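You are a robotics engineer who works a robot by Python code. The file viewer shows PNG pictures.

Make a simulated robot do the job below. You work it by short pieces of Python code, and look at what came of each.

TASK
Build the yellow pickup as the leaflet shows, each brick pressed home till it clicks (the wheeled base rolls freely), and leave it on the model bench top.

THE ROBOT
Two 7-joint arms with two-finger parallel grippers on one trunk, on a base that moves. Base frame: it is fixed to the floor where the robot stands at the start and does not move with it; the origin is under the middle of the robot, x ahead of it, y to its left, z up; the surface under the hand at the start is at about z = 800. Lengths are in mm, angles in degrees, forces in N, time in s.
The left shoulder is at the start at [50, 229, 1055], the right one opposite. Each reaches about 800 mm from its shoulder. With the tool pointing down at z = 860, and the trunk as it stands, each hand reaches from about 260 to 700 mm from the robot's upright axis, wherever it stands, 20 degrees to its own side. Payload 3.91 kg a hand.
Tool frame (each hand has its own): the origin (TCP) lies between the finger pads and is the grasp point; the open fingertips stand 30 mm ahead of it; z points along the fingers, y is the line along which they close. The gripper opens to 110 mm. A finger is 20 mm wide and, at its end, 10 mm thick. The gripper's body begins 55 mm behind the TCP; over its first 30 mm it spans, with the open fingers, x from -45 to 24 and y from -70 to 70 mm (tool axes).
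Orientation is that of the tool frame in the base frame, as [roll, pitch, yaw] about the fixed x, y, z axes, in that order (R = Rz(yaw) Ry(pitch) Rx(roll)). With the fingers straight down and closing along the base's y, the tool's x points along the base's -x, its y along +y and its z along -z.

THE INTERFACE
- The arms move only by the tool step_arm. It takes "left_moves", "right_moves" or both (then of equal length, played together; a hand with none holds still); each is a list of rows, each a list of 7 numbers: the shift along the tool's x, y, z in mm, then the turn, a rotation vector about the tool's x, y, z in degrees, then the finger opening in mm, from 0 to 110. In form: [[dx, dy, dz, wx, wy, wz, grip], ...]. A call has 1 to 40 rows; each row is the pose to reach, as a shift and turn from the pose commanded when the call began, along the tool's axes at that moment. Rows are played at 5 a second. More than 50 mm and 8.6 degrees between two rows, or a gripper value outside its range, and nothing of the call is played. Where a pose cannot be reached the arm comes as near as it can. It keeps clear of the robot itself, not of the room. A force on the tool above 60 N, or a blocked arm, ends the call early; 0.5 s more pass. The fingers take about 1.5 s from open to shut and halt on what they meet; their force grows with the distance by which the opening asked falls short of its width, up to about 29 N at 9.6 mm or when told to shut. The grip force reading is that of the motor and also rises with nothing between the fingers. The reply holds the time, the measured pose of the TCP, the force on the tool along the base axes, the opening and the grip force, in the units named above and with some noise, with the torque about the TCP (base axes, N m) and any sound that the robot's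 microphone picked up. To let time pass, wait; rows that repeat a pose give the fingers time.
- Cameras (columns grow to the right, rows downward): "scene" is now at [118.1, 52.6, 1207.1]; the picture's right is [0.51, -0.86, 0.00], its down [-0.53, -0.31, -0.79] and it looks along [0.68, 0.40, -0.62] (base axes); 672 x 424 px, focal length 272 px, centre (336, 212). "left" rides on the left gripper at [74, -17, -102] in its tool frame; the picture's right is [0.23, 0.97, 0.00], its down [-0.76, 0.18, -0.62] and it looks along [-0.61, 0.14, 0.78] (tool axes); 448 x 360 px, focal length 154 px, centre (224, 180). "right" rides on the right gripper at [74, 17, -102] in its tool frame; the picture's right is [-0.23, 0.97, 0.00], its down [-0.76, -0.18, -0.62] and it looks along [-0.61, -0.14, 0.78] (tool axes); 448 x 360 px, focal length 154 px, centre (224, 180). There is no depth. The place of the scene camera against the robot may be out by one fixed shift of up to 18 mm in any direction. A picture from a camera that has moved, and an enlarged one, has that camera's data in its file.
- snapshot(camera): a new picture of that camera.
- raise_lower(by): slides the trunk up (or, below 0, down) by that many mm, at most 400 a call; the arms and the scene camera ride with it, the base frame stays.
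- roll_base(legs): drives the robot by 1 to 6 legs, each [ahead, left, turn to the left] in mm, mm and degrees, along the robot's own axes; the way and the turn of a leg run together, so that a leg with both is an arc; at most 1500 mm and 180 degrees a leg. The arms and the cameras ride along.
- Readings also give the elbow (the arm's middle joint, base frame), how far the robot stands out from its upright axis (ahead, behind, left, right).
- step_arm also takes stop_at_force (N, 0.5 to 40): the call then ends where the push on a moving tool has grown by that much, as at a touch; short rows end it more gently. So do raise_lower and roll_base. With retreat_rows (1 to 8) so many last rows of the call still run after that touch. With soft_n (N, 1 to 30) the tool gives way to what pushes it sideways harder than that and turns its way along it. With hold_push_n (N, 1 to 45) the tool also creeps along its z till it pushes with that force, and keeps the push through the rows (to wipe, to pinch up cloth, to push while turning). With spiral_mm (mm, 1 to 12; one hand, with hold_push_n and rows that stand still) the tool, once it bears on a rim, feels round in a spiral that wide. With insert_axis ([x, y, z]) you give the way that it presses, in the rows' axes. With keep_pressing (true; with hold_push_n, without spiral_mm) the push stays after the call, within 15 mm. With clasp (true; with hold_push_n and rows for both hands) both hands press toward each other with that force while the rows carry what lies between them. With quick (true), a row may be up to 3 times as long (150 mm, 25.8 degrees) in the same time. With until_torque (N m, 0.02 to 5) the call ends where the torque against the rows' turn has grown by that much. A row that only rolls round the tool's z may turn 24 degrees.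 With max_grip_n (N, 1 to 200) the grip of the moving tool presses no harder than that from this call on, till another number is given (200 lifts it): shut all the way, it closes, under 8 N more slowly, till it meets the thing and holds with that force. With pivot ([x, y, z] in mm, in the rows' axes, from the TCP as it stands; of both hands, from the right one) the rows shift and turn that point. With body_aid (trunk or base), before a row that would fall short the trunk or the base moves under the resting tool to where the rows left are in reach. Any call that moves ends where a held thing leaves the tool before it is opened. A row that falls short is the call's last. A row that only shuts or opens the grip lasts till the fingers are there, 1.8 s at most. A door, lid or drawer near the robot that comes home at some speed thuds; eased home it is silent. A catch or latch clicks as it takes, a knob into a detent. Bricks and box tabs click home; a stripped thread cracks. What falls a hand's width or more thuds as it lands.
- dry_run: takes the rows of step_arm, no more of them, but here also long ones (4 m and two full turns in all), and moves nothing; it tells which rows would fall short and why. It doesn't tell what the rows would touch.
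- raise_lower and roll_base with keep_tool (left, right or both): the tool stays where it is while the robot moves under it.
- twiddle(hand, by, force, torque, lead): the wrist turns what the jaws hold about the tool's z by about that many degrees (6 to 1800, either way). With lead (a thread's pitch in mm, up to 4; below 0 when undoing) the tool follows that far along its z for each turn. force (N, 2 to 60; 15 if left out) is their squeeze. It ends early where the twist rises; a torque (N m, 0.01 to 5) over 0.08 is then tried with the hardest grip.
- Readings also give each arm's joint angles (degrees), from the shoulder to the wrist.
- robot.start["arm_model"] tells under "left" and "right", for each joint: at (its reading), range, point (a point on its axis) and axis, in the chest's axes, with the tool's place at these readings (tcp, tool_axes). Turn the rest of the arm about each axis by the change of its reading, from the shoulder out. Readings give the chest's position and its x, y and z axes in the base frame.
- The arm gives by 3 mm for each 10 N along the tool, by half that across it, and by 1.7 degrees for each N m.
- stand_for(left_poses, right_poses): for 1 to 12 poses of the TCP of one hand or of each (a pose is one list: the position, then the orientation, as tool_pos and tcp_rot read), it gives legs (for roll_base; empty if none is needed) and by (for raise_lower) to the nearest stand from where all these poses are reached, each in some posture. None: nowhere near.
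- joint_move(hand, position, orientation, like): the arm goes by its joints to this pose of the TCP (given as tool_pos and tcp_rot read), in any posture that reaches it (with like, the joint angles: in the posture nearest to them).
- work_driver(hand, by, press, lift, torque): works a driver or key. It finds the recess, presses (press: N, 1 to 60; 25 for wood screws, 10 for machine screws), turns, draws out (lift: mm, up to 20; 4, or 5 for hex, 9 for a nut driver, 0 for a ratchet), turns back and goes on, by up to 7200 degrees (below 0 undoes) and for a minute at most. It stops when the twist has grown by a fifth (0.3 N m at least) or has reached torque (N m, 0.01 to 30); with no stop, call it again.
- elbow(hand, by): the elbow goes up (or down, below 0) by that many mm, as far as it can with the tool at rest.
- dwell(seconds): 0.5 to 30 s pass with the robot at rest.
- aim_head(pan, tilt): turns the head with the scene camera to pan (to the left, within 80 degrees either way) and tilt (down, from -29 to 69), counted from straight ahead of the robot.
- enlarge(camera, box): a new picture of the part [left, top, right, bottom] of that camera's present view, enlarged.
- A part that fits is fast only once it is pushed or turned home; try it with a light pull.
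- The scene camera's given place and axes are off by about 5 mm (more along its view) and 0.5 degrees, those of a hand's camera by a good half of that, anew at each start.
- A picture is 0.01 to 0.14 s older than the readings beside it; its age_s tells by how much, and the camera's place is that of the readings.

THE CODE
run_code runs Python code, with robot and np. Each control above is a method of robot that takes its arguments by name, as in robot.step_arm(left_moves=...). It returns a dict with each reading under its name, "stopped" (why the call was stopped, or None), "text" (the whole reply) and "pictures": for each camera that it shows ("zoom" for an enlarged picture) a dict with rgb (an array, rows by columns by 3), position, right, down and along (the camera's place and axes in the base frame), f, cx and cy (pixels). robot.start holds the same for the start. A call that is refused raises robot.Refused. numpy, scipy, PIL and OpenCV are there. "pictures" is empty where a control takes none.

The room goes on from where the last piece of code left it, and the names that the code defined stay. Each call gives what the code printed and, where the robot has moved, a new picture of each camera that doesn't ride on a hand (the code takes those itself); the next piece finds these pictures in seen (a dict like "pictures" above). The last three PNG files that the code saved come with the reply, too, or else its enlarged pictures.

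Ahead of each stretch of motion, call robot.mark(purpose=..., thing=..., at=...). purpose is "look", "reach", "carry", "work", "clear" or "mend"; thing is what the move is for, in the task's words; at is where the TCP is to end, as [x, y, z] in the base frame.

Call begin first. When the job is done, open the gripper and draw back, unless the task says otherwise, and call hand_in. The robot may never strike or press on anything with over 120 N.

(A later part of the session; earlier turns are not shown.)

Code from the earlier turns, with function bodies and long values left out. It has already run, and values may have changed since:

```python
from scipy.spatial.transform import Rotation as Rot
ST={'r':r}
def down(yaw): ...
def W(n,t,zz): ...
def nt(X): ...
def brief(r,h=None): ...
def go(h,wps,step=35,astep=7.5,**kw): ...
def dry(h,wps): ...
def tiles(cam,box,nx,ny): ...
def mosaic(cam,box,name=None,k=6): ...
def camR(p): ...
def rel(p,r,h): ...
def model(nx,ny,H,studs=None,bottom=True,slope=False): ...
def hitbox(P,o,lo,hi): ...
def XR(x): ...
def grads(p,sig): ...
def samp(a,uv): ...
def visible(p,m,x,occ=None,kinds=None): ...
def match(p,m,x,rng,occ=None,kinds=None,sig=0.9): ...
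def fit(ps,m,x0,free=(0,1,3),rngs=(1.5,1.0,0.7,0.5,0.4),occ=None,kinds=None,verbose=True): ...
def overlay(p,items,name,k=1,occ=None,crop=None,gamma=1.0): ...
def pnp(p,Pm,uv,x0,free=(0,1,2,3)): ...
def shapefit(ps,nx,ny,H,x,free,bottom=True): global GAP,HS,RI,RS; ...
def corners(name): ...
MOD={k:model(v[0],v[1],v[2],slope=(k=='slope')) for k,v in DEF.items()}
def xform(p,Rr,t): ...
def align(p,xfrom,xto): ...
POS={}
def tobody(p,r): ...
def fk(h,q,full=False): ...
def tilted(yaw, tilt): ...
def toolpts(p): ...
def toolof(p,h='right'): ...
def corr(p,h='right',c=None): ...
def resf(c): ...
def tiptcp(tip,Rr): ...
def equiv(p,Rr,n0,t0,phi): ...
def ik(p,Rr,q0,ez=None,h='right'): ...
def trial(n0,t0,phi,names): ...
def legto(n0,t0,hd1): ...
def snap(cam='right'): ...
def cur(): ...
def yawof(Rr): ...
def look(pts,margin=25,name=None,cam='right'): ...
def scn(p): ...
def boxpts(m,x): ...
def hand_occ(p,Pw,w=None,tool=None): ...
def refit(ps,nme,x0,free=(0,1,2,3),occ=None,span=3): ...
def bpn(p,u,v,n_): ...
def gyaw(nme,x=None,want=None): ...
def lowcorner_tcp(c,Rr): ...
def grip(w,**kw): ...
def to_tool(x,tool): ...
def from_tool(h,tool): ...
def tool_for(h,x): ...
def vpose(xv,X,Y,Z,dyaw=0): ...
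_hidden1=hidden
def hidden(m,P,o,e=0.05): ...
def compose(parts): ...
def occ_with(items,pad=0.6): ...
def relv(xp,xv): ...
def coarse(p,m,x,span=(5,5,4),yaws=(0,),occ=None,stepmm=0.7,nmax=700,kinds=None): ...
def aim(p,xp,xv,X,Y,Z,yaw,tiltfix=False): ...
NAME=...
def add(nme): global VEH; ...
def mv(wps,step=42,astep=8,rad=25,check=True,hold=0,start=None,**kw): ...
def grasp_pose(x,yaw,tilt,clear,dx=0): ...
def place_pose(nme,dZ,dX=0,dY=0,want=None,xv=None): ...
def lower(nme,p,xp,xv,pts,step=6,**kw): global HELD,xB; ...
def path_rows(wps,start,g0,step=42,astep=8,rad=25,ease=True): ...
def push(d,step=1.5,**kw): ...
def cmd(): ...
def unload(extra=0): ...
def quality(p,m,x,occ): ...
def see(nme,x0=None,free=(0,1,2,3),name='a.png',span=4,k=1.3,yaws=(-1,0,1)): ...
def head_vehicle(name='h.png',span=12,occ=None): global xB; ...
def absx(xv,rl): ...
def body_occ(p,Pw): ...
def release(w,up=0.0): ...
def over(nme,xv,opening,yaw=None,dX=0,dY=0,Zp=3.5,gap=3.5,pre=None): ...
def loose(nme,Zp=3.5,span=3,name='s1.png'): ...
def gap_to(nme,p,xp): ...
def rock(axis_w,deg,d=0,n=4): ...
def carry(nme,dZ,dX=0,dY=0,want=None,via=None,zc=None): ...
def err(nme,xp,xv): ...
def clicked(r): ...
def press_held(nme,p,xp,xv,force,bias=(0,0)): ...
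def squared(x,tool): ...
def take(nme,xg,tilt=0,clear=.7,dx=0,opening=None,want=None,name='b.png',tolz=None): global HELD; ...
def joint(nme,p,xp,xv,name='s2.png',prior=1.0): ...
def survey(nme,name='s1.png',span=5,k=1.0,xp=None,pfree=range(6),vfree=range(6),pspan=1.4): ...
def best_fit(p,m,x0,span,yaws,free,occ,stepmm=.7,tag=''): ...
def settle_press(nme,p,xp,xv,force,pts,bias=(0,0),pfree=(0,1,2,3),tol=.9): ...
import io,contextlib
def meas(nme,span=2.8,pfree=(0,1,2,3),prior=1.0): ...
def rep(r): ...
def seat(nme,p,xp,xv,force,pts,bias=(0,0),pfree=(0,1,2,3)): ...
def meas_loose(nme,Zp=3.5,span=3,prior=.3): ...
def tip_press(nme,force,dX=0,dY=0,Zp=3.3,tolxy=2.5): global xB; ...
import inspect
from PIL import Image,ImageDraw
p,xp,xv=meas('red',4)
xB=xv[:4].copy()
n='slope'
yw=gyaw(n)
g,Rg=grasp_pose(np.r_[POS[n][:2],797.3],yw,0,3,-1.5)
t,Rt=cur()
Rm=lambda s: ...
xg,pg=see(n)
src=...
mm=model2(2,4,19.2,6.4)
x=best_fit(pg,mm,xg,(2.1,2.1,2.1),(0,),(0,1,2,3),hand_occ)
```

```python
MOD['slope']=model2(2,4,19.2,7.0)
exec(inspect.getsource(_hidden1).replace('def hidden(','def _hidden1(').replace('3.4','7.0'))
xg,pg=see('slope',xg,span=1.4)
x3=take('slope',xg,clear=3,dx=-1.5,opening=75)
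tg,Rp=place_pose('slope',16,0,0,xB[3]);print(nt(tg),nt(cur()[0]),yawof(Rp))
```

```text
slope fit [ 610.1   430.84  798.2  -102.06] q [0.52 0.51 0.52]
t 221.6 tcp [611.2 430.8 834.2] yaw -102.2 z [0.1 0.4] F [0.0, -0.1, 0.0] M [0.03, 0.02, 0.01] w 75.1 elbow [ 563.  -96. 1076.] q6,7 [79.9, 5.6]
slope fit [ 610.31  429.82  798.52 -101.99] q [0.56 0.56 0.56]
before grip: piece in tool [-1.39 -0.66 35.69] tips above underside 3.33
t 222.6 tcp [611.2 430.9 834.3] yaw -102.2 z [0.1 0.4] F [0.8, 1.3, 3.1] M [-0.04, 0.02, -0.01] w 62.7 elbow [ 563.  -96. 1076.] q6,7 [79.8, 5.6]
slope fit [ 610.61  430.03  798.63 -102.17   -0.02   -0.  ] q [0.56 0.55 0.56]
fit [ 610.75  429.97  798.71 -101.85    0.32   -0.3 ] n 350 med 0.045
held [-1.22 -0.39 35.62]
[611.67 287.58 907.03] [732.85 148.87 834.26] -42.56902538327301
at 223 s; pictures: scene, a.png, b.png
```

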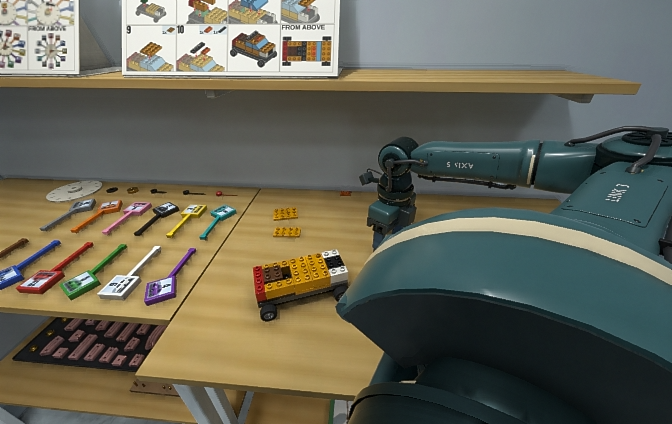

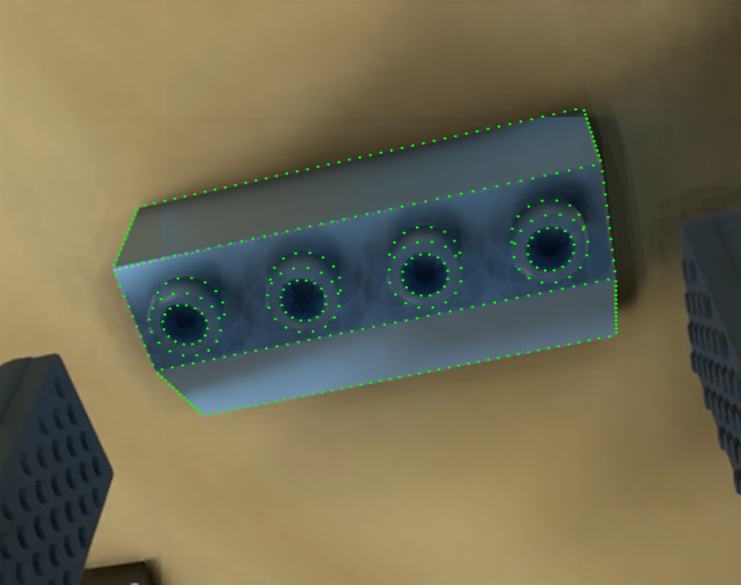

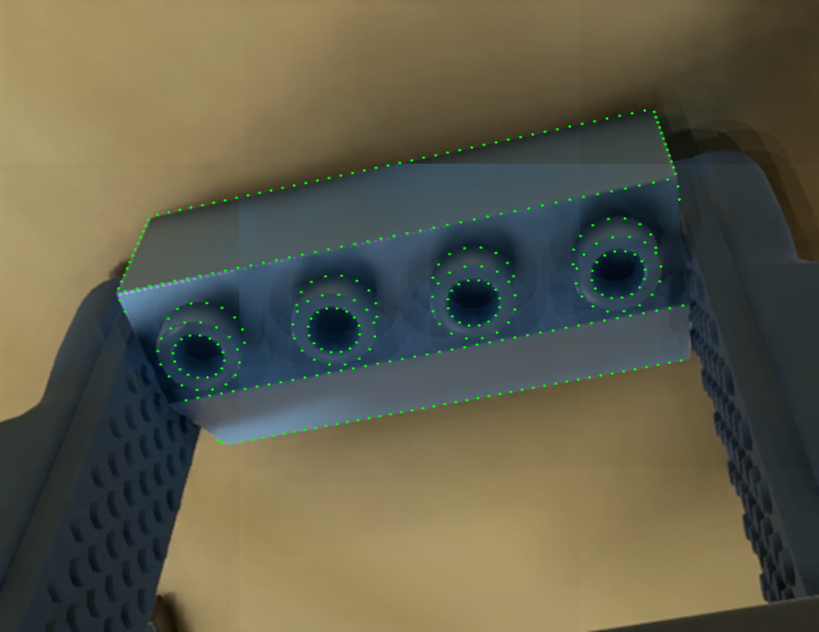

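```python
carry('slope',15,0,0,want=xB[3],via=[(W(728,154,885),.05),(W(680,212,912),.55)])
p,xp,xv=survey('slope',span=5,pfree=(0,1,2,3));xp,xv=joint('slope',p,xp,xv);print(xv)
```

```text
t 225.3 tcp [442.8 510.7 906.1] yaw -42.8 z [-0.1  0.2] F [-0.6, 0.5, 0.3] M [-0.03, 0.03, 0.01] w 62.7 elbow [ 632.   -7. 1060.] q6,7 [96.2, -15.5]
vehicle fit [420.62 530.37 816.88 -42.8    0.38  -0.11] q [0.57 0.58 0.57]
piece fit [443.33 509.77 870.55 -42.63   0.1   -0.24] q [0.66 0.67 0.67]
  in tool [-1.1  -0.38 35.59]
slope error [-1.24  0.68 15.21  0.17 -0.3  -0.13]
joint n [352, 1845, 205, 2473] in tool [-1.19 -0.25 35.58] slope error [-1.15  0.79 15.19  0.32  0.15 -0.43]
[420.6  530.35 816.92 -42.8    0.34  -0.11]
at 225 s; pictures: scene, s1.png, s2.png
```

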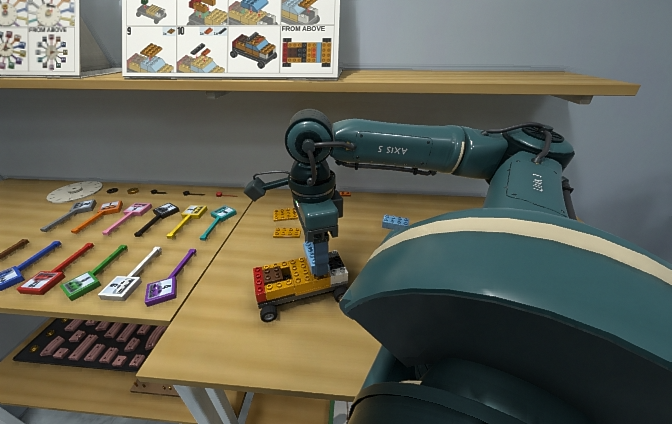

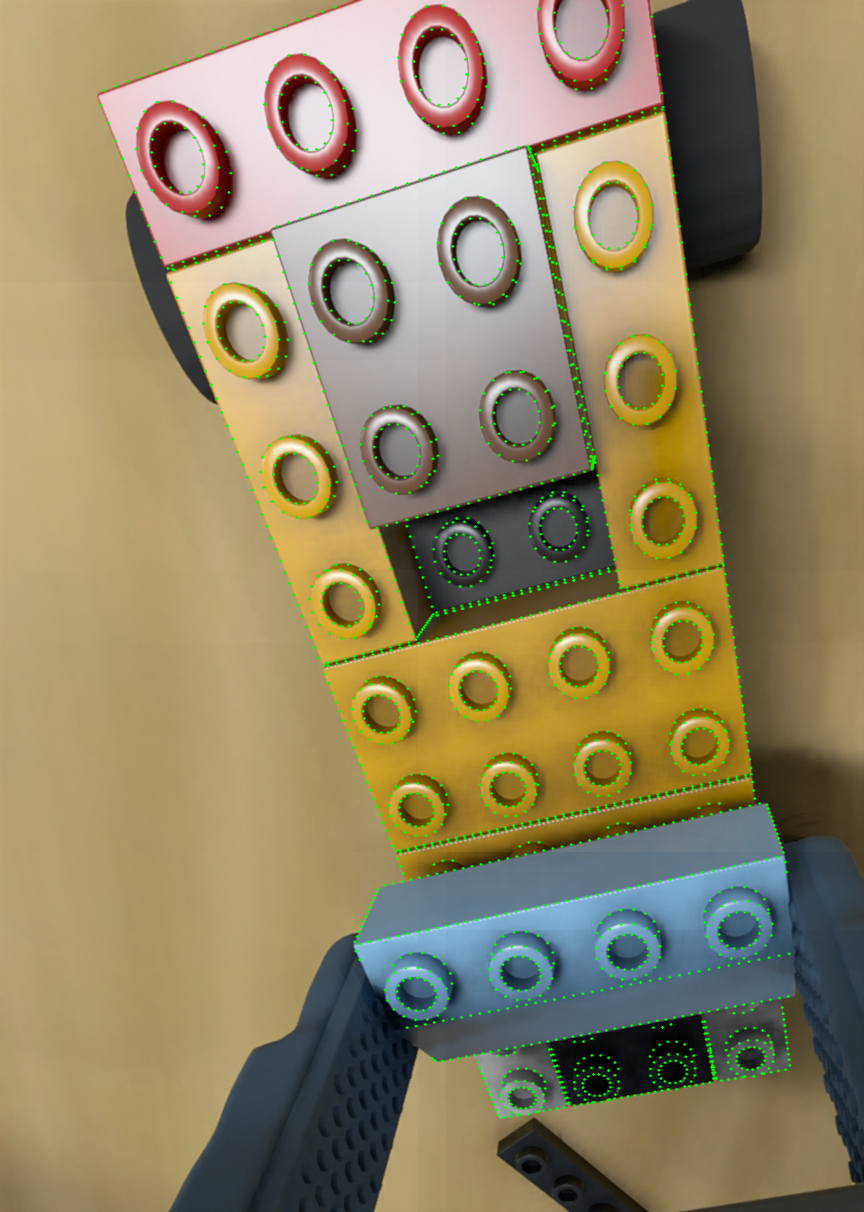

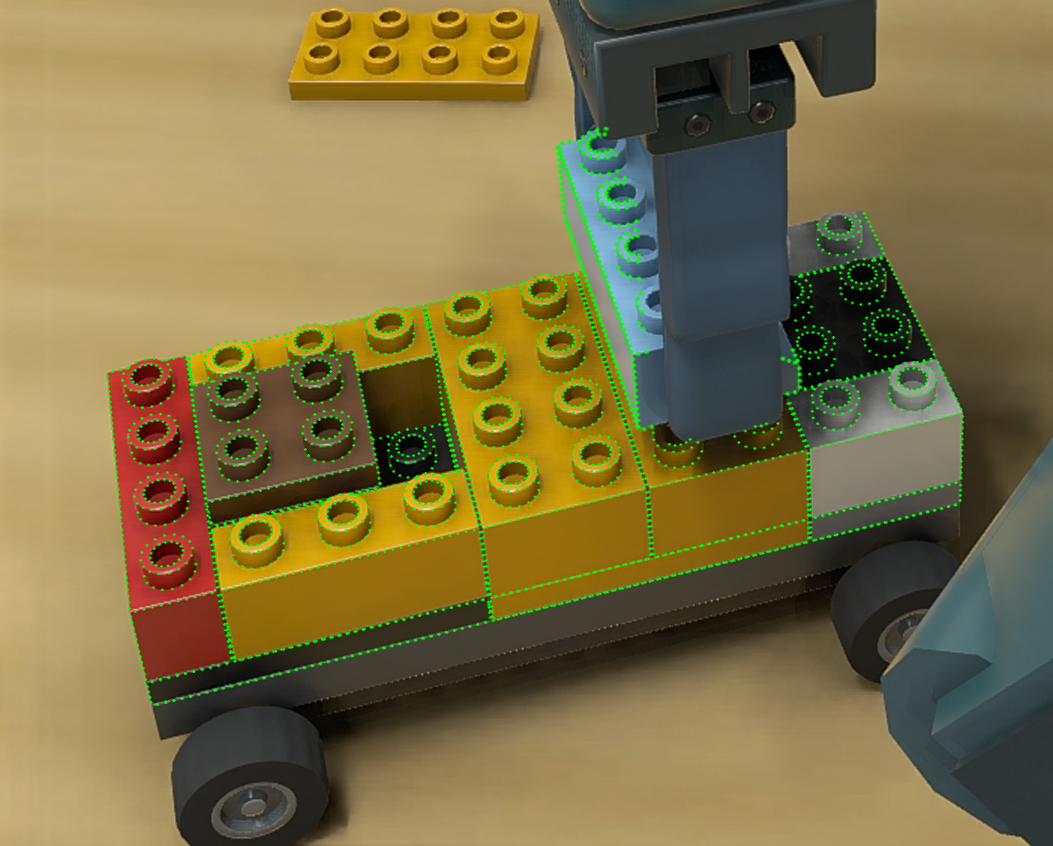

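```python
for i,b in enumerate(([122,0,232,78],[228,0,338,78])):
    z=robot.enlarge(camera='scene',box=b)['pictures']['zoom'];Image.fromarray(z['rgb']).resize((z['rgb'].shape[1]*2,z['rgb'].shape[0]*2),Image.LANCZOS).save(f'l{i}.png')
```

```text
at 225 s; pictures: l0.png, l1.png
```

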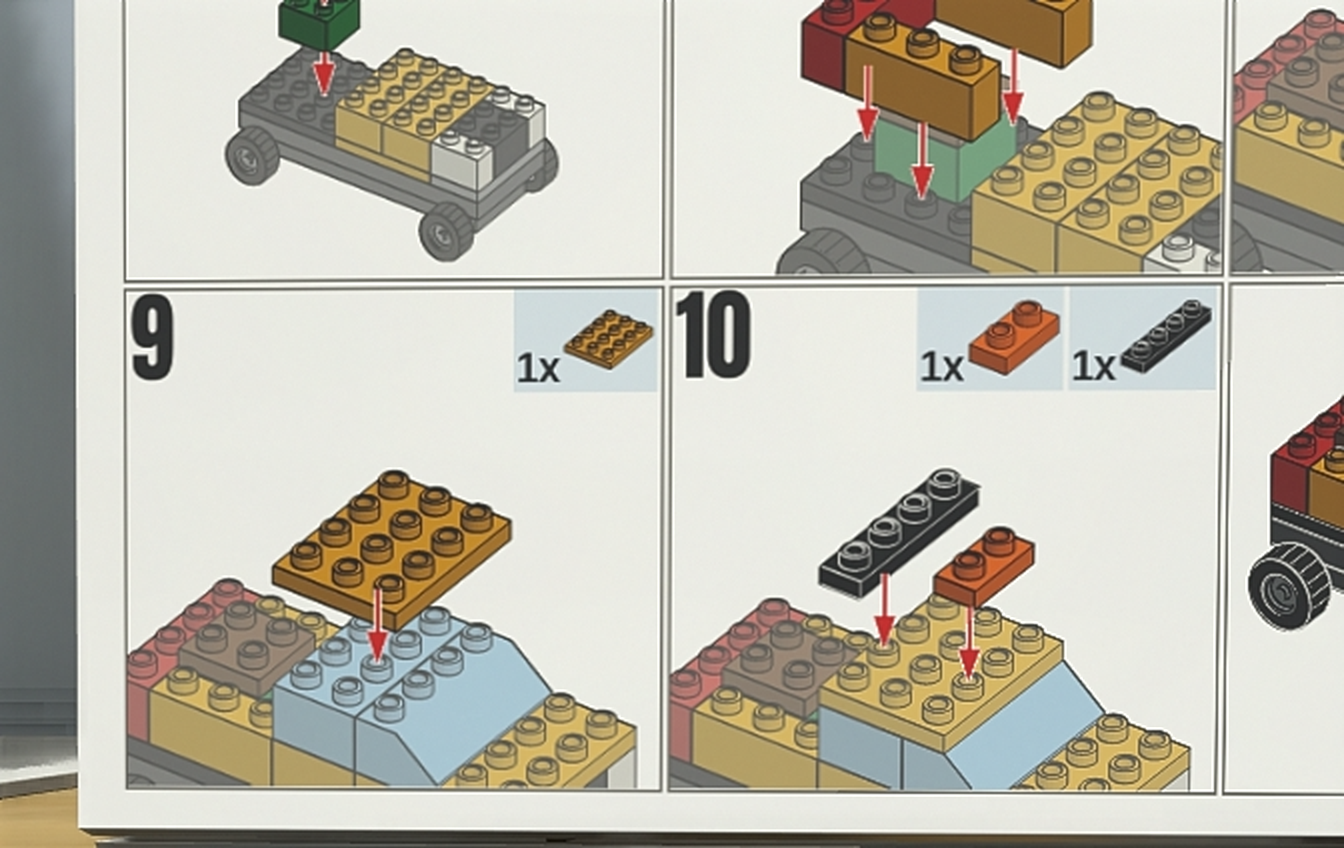

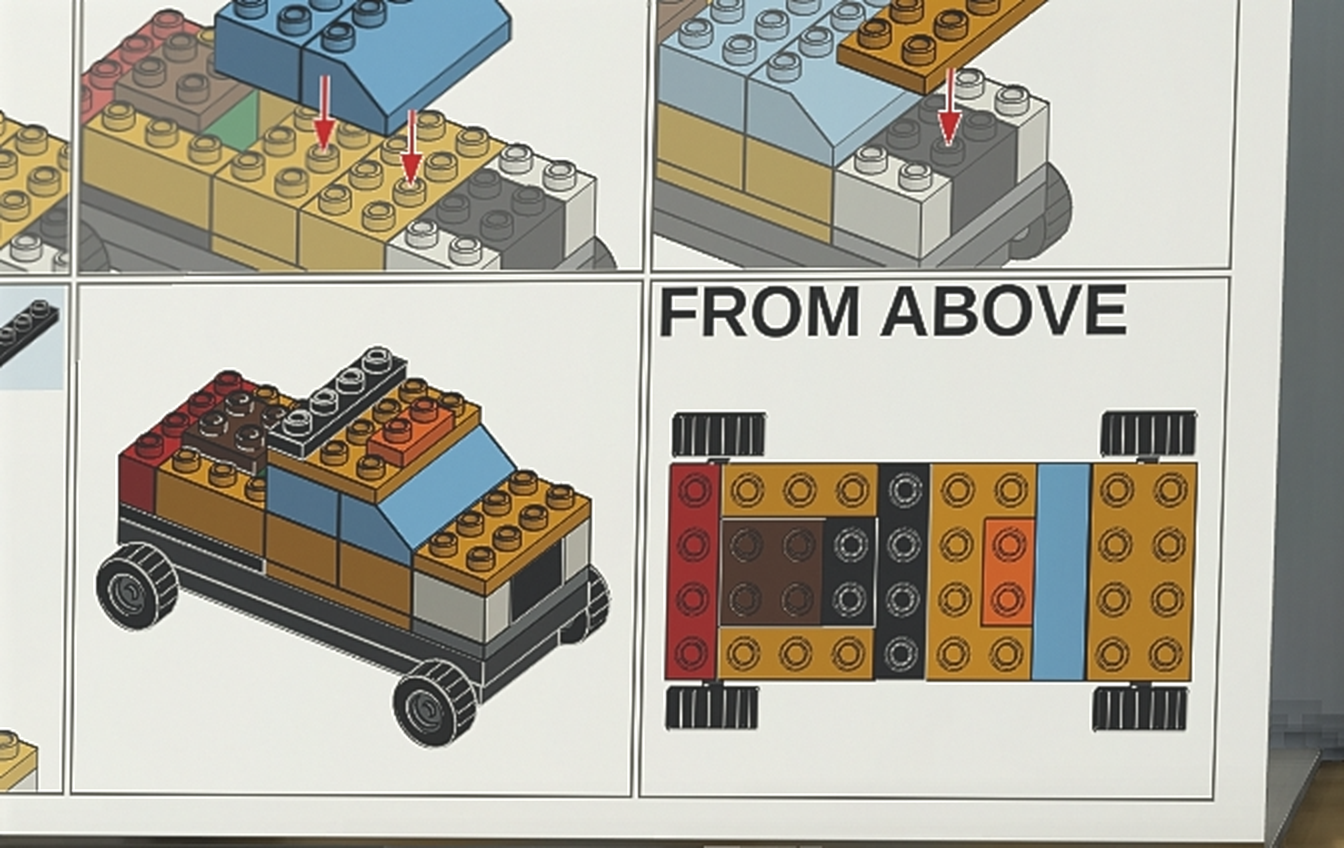

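```python
p,xp,xv=seat('slope',p,xp,xv,25,[(0,0,6.2)])
```

```text
t 226.4 tcp [444.  508.8 897.7] yaw -42.8 z [-0.2  0.1] F [0.1, 0.4, -0.6] M [0.02, -0.04, 0.01] w 62.7 elbow [ 631.  -10. 1059.] q6,7 [94.6, -15.7]
    slope hand [-0.64  0.19  6.8   0.33] joint [-0.59  0.12  6.69  0.25  0.05 -0.46] q 0.77 in tool [-1.21 -0.26 35.57]
t 227.5 tcp [445.  507.5 893.1] yaw -43.2 z [-0.1  0.3] F [0.4, -0.1, 3.9] M [0.0, 0.0, 0.07] w 62.7 elbow [ 629.  -10. 1062.] q6,7 [93.8, -15.5]
    slope hand [ 0.15 -0.    3.53 -0.02] joint [ 0.17 -0.01  3.47 -0.05  0.22 -0.42] q 0.79 in tool [-1.22 -0.25 35.56]
t 228.9 tcp [443.1 508.7 892.6] yaw -43.1 z [-0.2  0.5] F [0.4, 1.1, 24.6] M [-0.2, 0.11, 0.11] w 62.7 elbow [ 628.  -12. 1059.] q6,7 [92.8, -15.5]
  >>> ['heard: click']
    slope hand [0.03 0.06 0.33 0.03] joint [ 0.11 -0.    0.09 -0.04  0.4  -0.14] q 0.75 in tool [-1.18 -0.25 35.59]
at 229 s; pictures: scene, s1.png, s2.png
```

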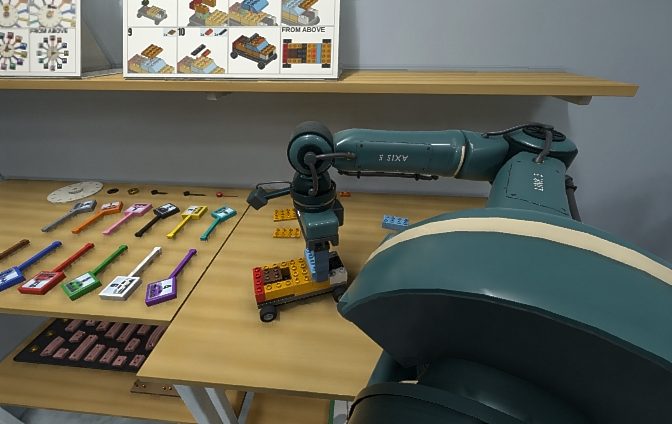

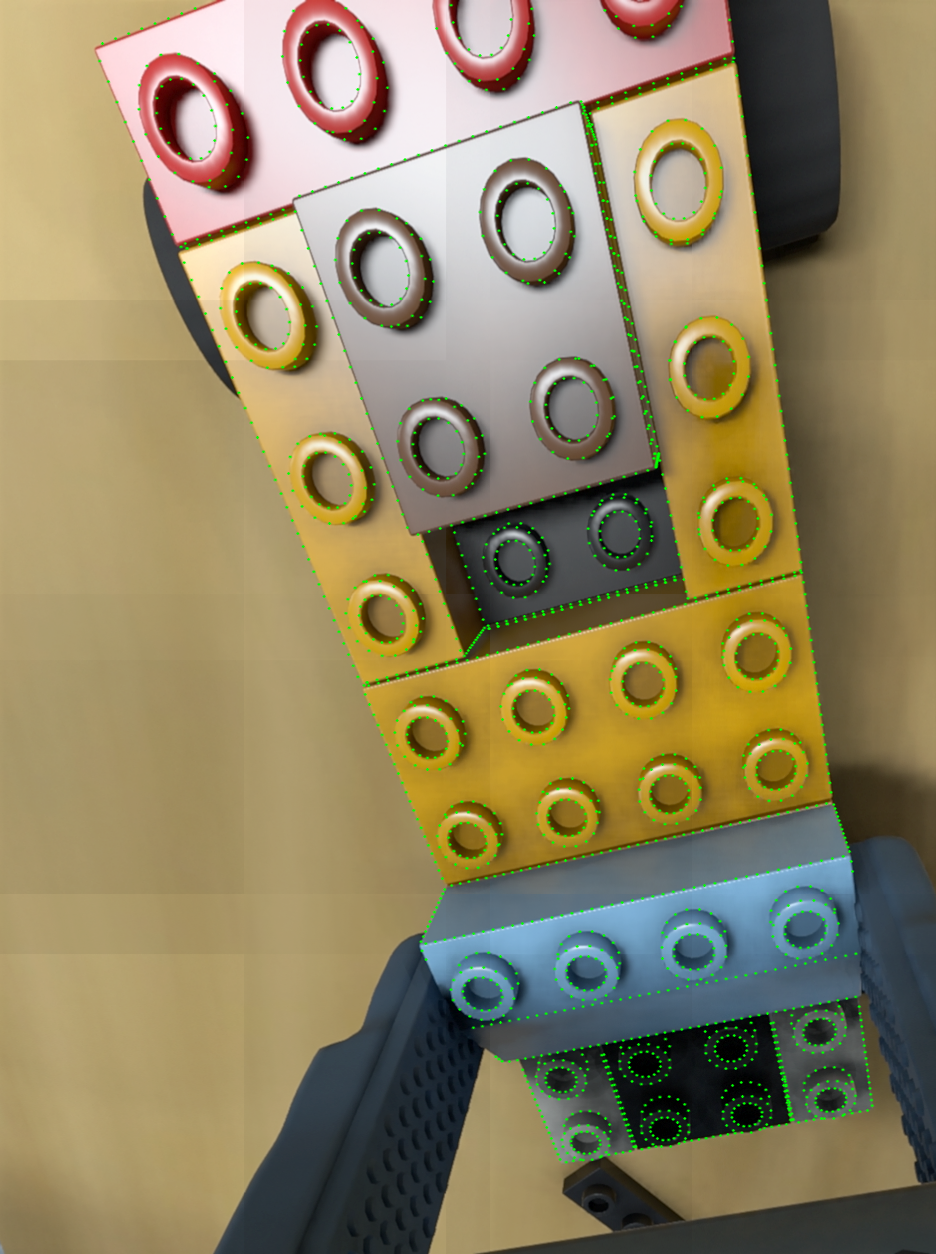

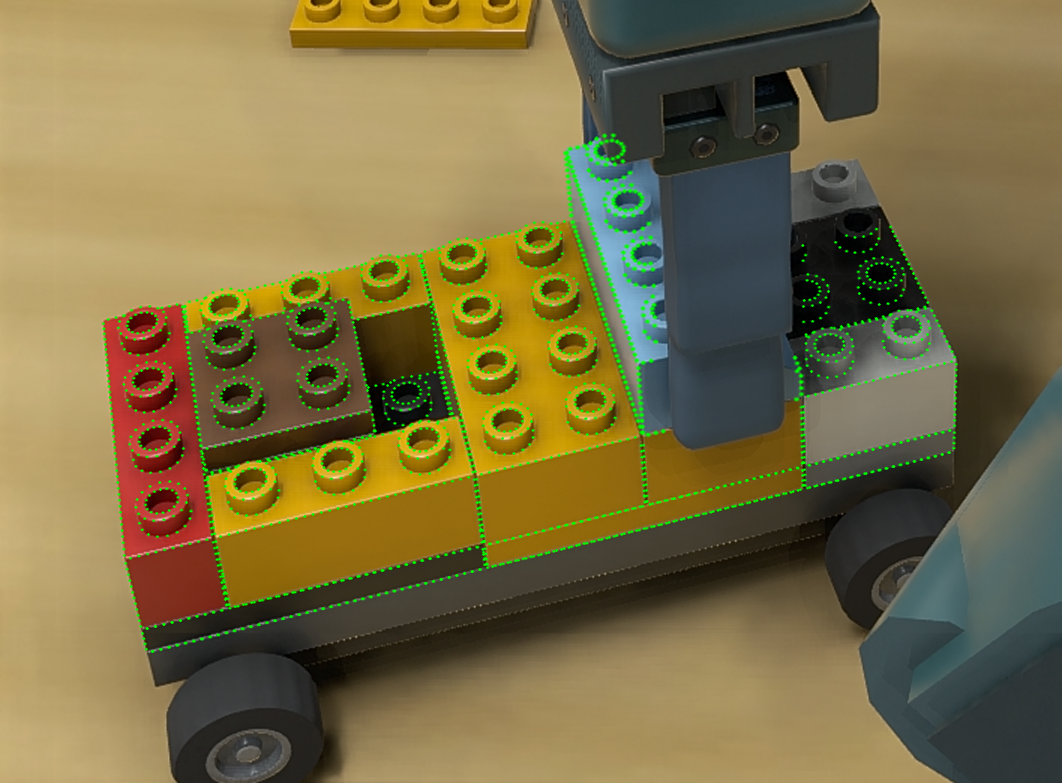

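```python
add('slope');xB=xv[:4].copy();xB[2]=817
robot.mark(purpose='clear',thing=NAME['slope'],at=(cur()[0]+[0,0,27]).tolist())
release(76)
n='blue';yw=gyaw(n);g,Rg=grasp_pose(np.r_[POS[n][:2],797.5],yw,0,3,0)
print(yw,nt(g))
t,Rt=cur();Rm=lambda s:Rt*Rot.from_rotvec((Rt.inv()*Rg).as_rotvec()*s)
robot.mark(purpose='reach',thing=NAME[n],at=g.tolist())
mv([(t+[0,0,28],Rt,76),(W(672,238,916),Rm(.3),77),(W(748,180,876),Rm(.75),78),(g+[0,0,27],Rg,78)],rad=10,step=40,hold=1)
xg,pg=see(n)
```

```text
t 229.8 tcp [443.3 507.9 892.8] yaw -43.1 z [-0.1  0.4] F [-0.5, 0.3, -0.2] M [0.0, -0.03, -0.02] w 75.7 elbow [ 631.  -13. 1062.] q6,7 [93.2, -15.3]
10.755963023652384 [832.57 119.88 832.8 ]
t 232.8 tcp [715.2 444.1 858.2] yaw 10.7 z [-0.2 -0. ] F [-0.2, -0.2, 0.7] M [0.01, 0.0, 0.01] w 77.8 elbow [ 597.  -63. 1064.] q6,7 [86.6, -125.4]
blue fit [713.35 445.6  797.64 -79.01] q [0.74 0.74 0.74]
at 233 s; pictures: scene, a.png
```

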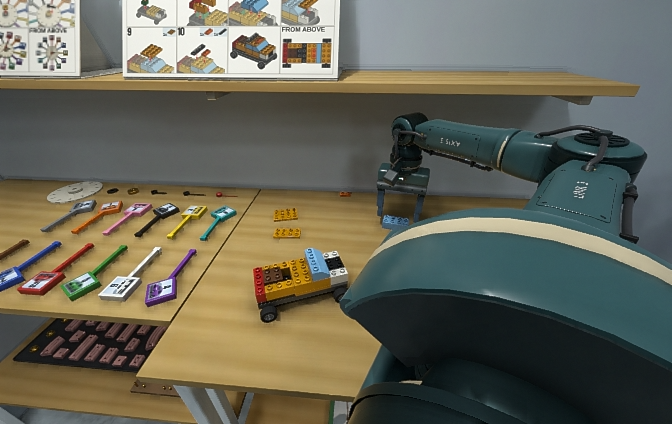

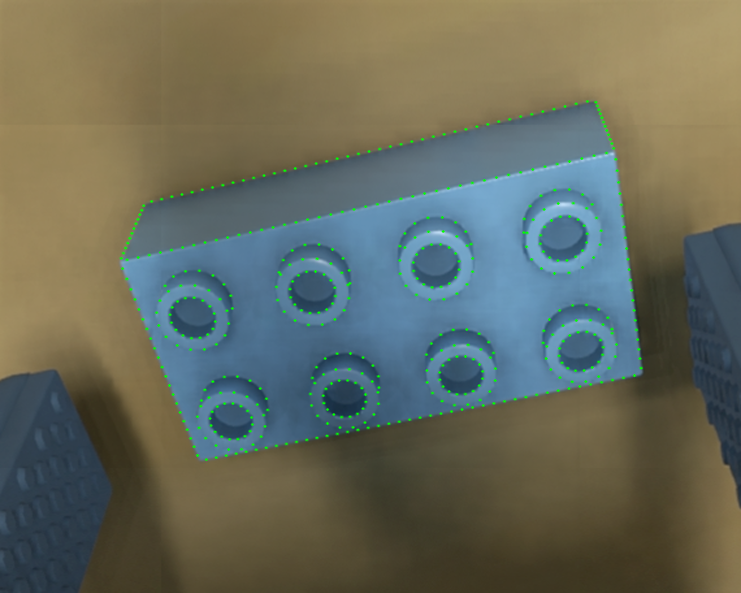

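```python
x3=take('blue',xg,clear=3,dx=0,opening=75)
carry('blue',28,-3,0,want=xB[3],via=[(W(822,130,866),.04),(W(752,205,880),.35),(W(690,272,926),.7)])
p,xp,xv=survey('blue',span=5,pfree=(0,1,2,3));xp,xv=joint('blue',p,xp,xv);print(xv)
```

```text
t 234.0 tcp [713.5 448.1 832.7] yaw 10.8 z [ 0.1 -0. ] F [-0.1, 0.2, -0.5] M [0.0, 0.02, -0.01] w 74.7 elbow [ 596.  -59. 1066.] q6,7 [81.7, -124.9]
blue fit [713.89 446.7  798.17 -79.04] q [0.69 0.69 0.69]
before grip: piece in tool [-0.09 -1.45 34.52] tips above underside 2.20
t 235.1 tcp [713.5 448.1 832.7] yaw 10.8 z [ 0.1 -0. ] F [0.0, 0.8, -0.4] M [0.0, 0.01, 0.01] w 62.7 elbow [ 596.  -59. 1066.] q6,7 [81.7, -124.9]
blue fit [713.69 447.67 798.41 -79.18  -0.    -0.02] q [0.66 0.66 0.66]
fit [713.94 447.79 798.41 -78.98   0.75   0.22] n 479 med 0.045
held [-0.08 -0.43 34.28]
t 238.1 tcp [417.2 529.6 917.9] yaw -42.9 z [ 0.1 -0.2] F [-0.2, 0.3, -0.7] M [-0.04, 0.04, 0.0] w 62.7 elbow [ 649.   28. 1053.] q6,7 [100.2, -9.0]
vehicle fit [421.24 529.4  816.61 -43.03   0.28  -0.2 ] q [0.52 0.53 0.53]
piece fit [ 416.98  529.18  883.68 -132.86    0.18   -0.09] q [0.69 0.69 0.69]
  in tool [-0.01 -0.43 34.26]
blue error [-2.73 -2.74 28.66  0.17 -0.02 -0.37]
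joint n [476, 1809, 151, 2458] in tool [-0.04 -0.27 34.12] blue error [-2.7  -2.57 28.81  0.4   0.28  0.01]
[421.26 529.39 816.63 -43.03   0.29  -0.21]
at 238 s; pictures: scene, b.png, s1.png, s2.png
```

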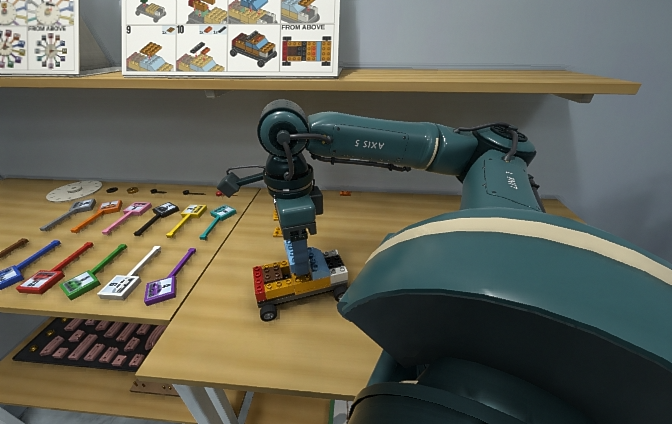

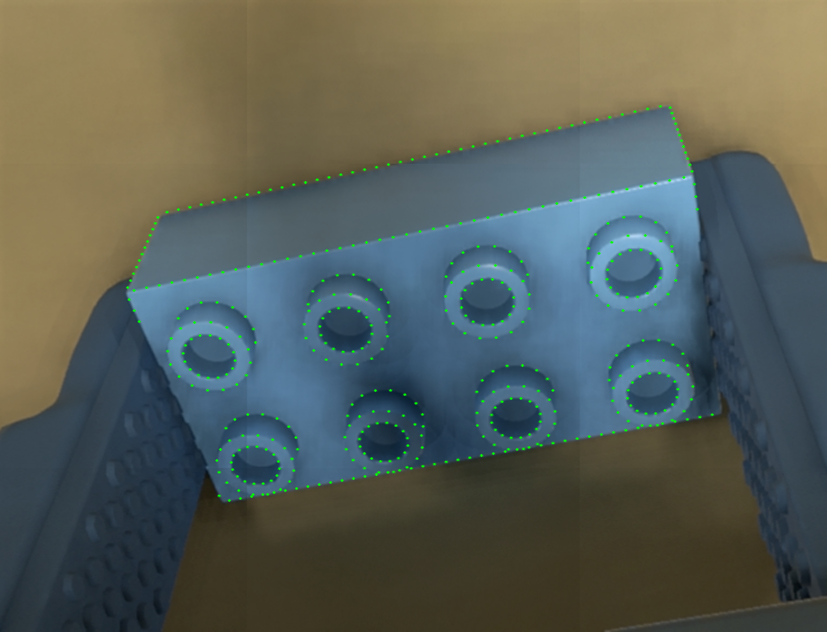

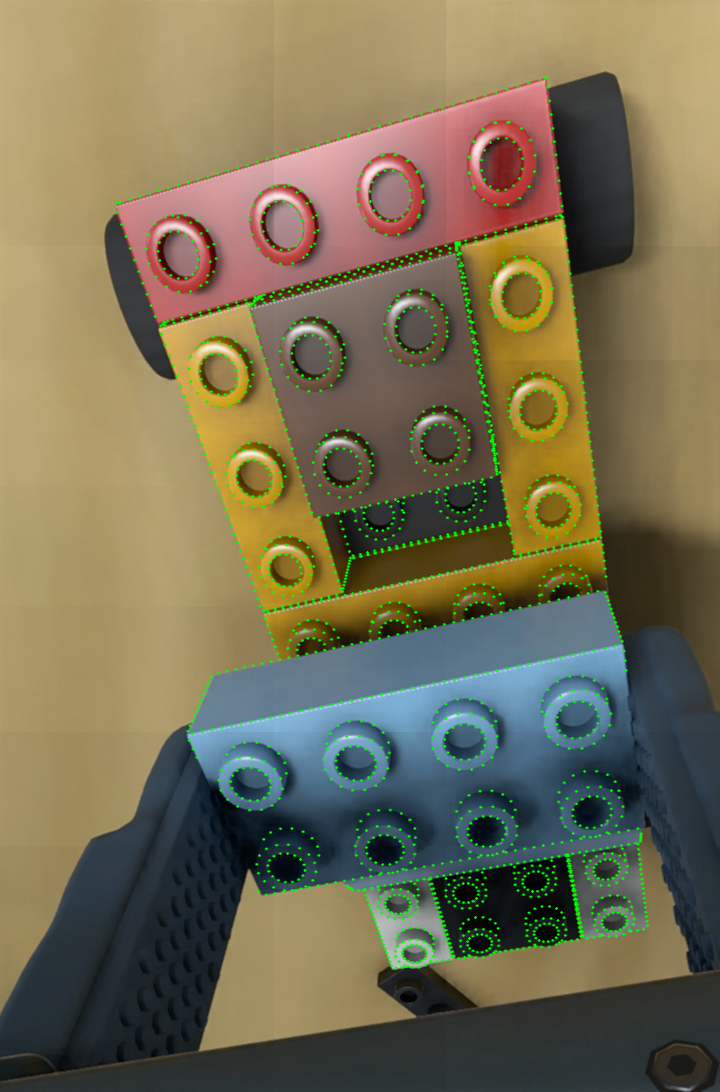

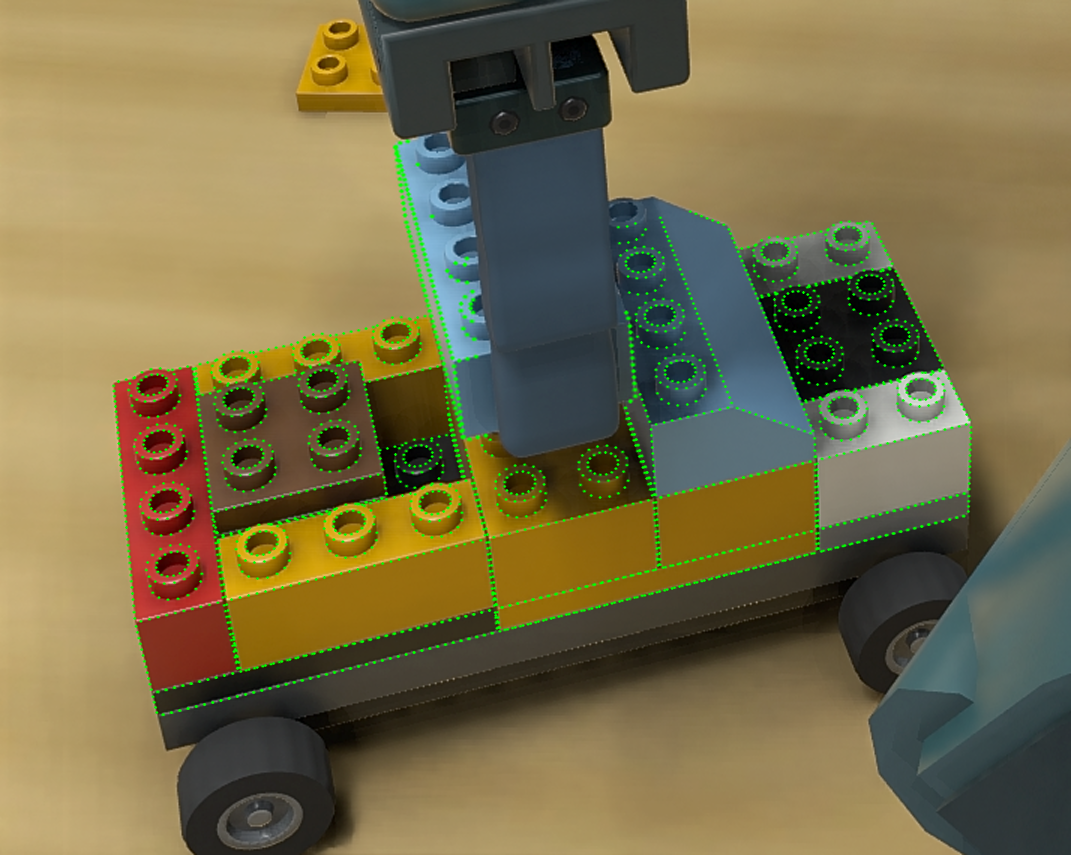

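```python
p,xp,xv=seat('blue',p,xp,xv,25,[(-1.8,0,20),(-1.2,0,12),(-.5,0,6.4)])
```

```text
t 239.6 tcp [421.9 528.5 895.5] yaw -42.8 z [ 0.1 -0.2] F [-0.1, -0.3, -0.8] M [-0.01, 0.0, 0.01] w 62.7 elbow [ 645.   24. 1055.] q6,7 [96.0, -10.4]
    blue hand [ 0.25 -0.21  5.37  0.25] joint [ 0.29 -0.19  5.38  0.26  0.57  0.  ] q 0.77 in tool [-0.08 -0.26 34.1 ]
t 240.5 tcp [421.4 529.3 893.1] yaw -43.3 z [ 0.1 -0.2] F [-0.6, 0.0, 4.6] M [-0.08, 0.0, -0.01] w 62.7 elbow [ 644.   25. 1051.] q6,7 [95.9, -9.8]
    blue hand [-0.67  0.13  4.05 -0.17] joint [-0.72  0.15  4.11 -0.19  0.58  0.02] q 0.77 in tool [-0.07 -0.23 34.08]
at 241 s; pictures: scene, s1.png, s2.png
```

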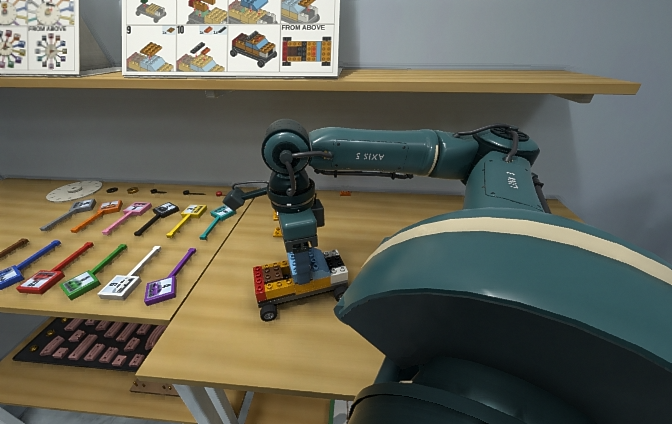

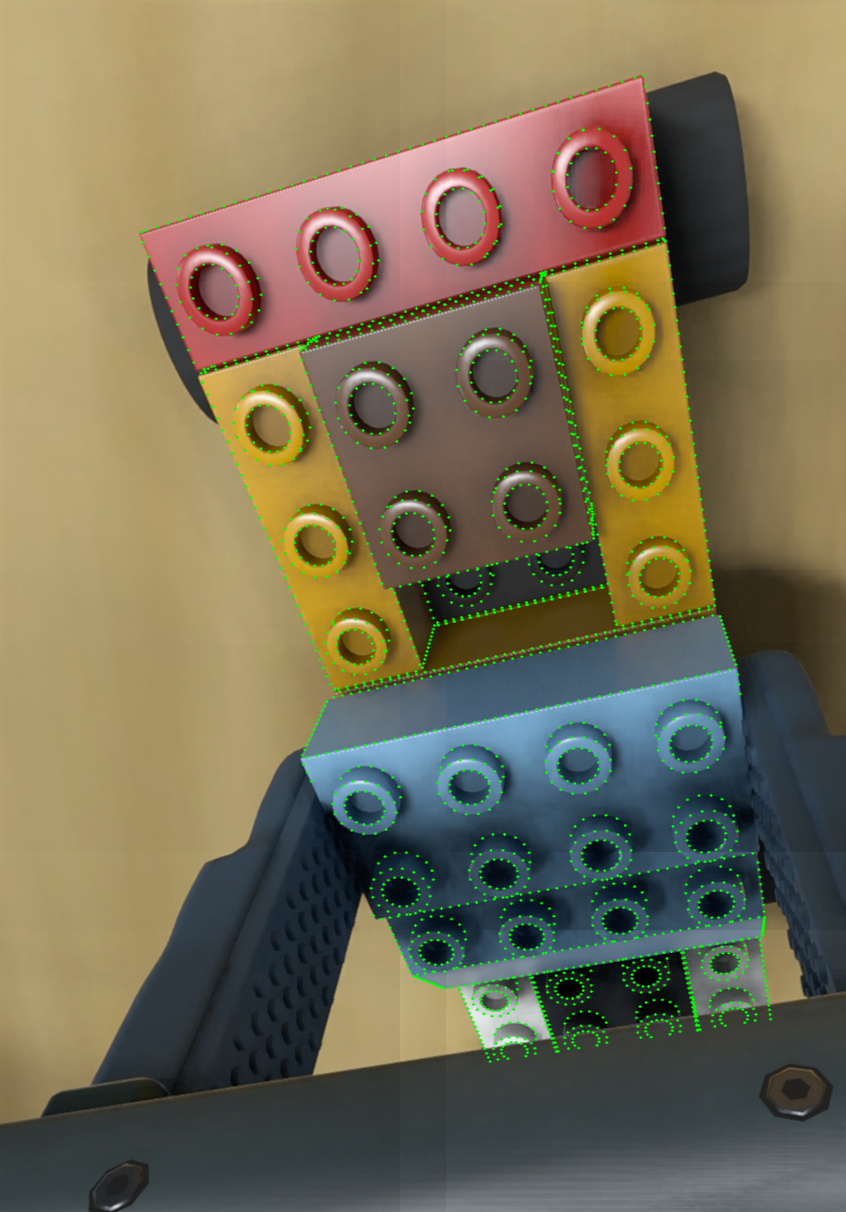

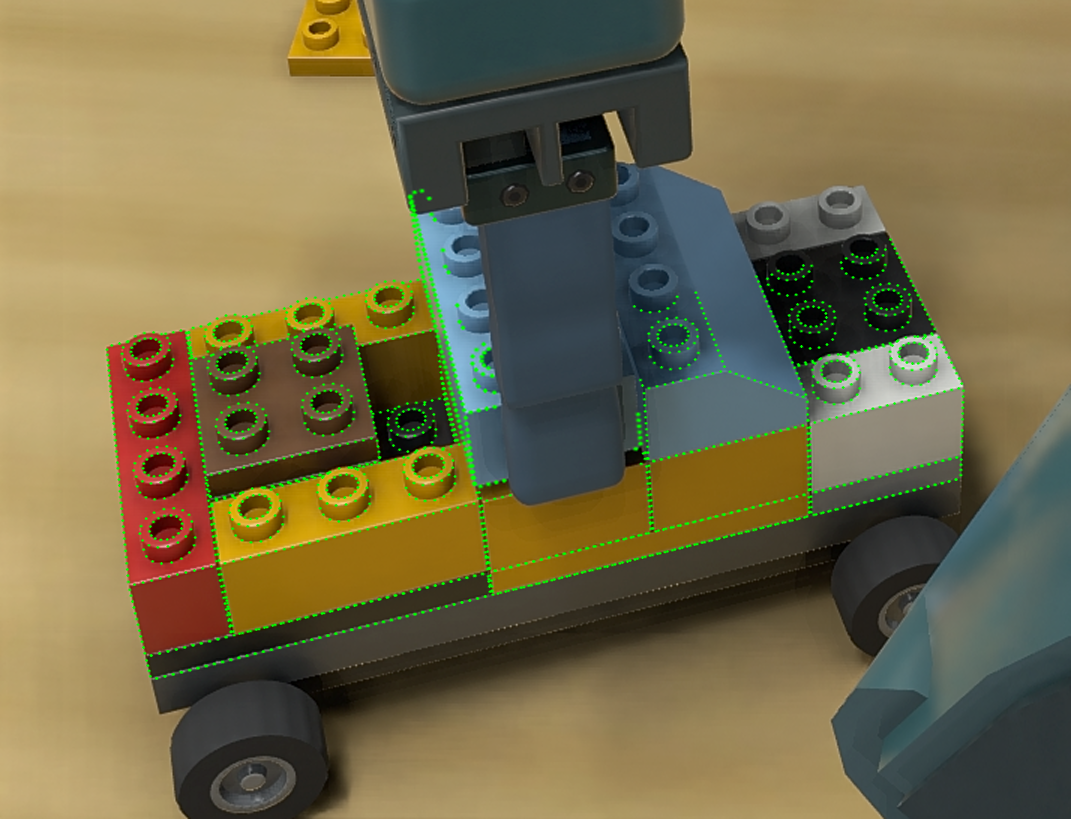

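```python
lower('blue',p,xp,xv,[(-.5,0,5.1),(.4,0,5.0),(.4,0,2.4)],step=1.3,hold=1)
p,xp,xv=meas('blue',2.1)
```

```text
t 241.6 tcp [422.2 528.9 894.2] yaw -43.3 z [ 0.2 -0.4] F [-0.7, -1.0, 5.4] M [-0.1, 0.06, 0.01] w 62.7 elbow [ 646.   23. 1051.] q6,7 [95.8, -10.0]
    blue hand [-0.64 -0.17  4.01 -0.14] joint [-0.73 -0.17  4.12 -0.2   0.57 -0.07] q 0.78 in tool [-0.05 -0.24 34.06]
at 242 s; pictures: scene, s1.png, s2.png
```

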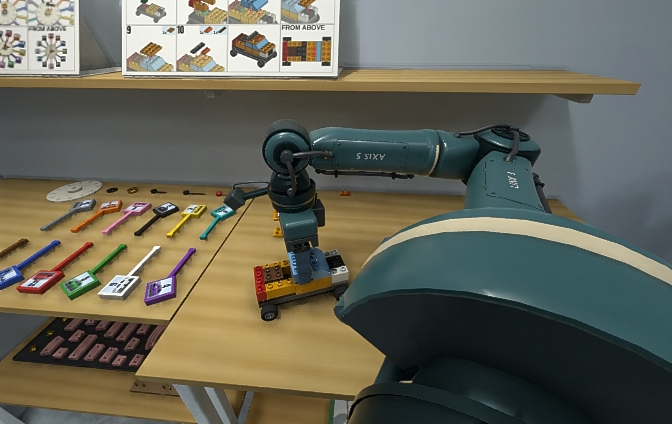

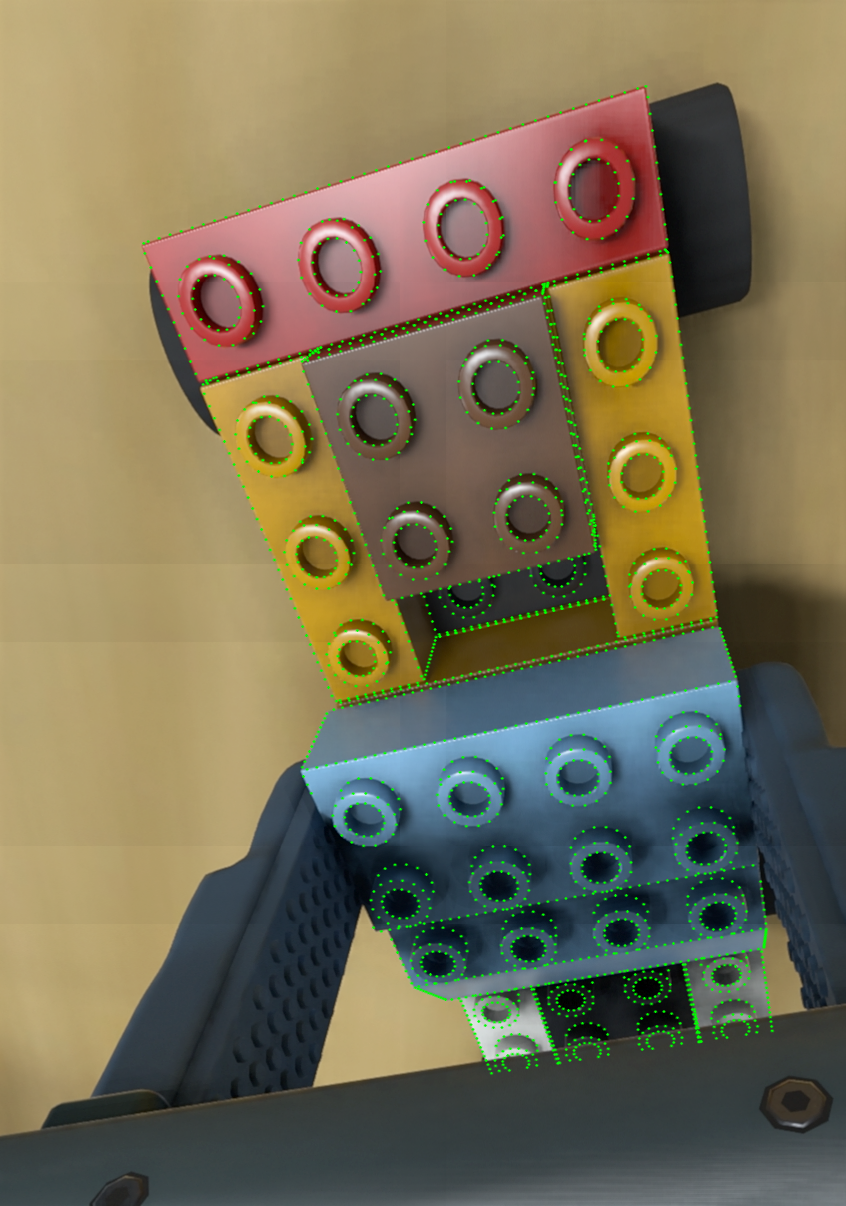

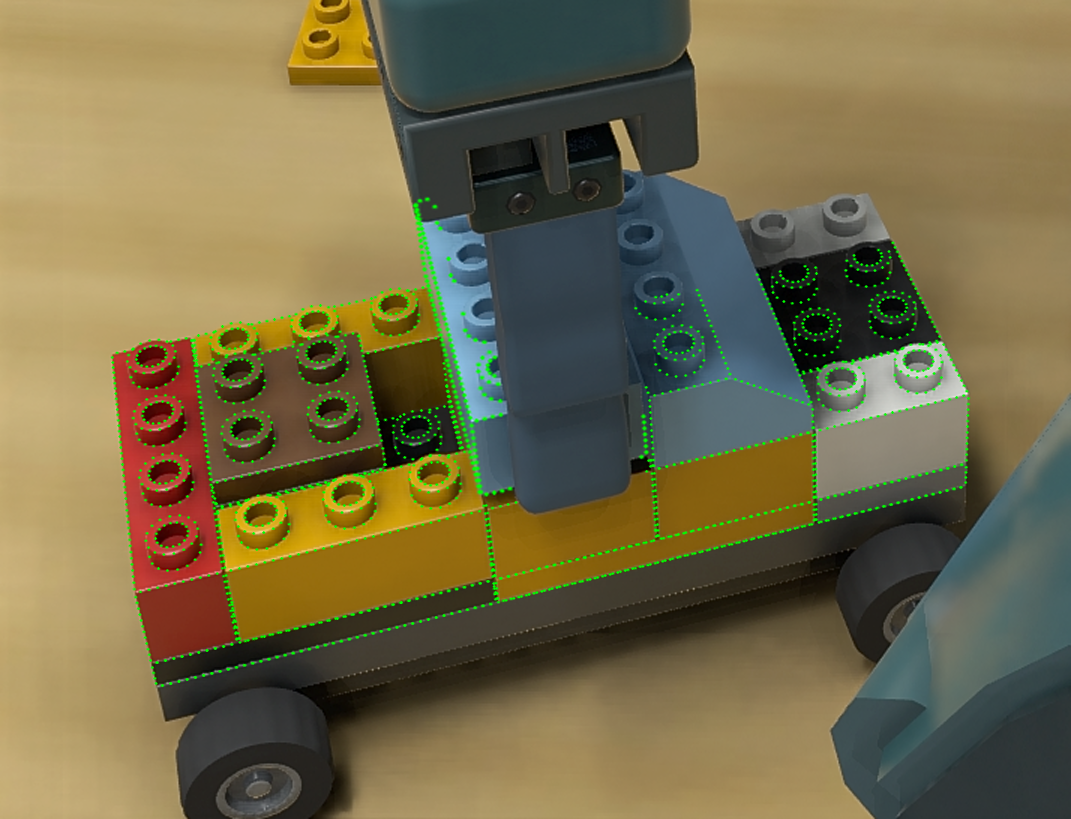

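```python
lower('blue',p,xp,xv,[(-.7,0,6.3),(.3,0,6.0)],step=1.6,hold=1,tiltfix=True)
p,xp,xv=meas('blue',2.1)
```

```text
t 242.7 tcp [422.6 529.4 896.5] yaw -42.8 z [-0.1  0. ] F [-0.1, -0.2, 0.8] M [-0.01, 0.01, 0.0] w 62.7 elbow [ 644.   22. 1050.] q6,7 [95.8, -10.8]
    blue hand [-0.18  0.61  6.47  0.31] joint [-0.19  0.62  6.51  0.32  0.17  0.06] q 0.78 in tool [-0.07 -0.22 34.07]
at 243 s; pictures: scene, s1.png, s2.png
```

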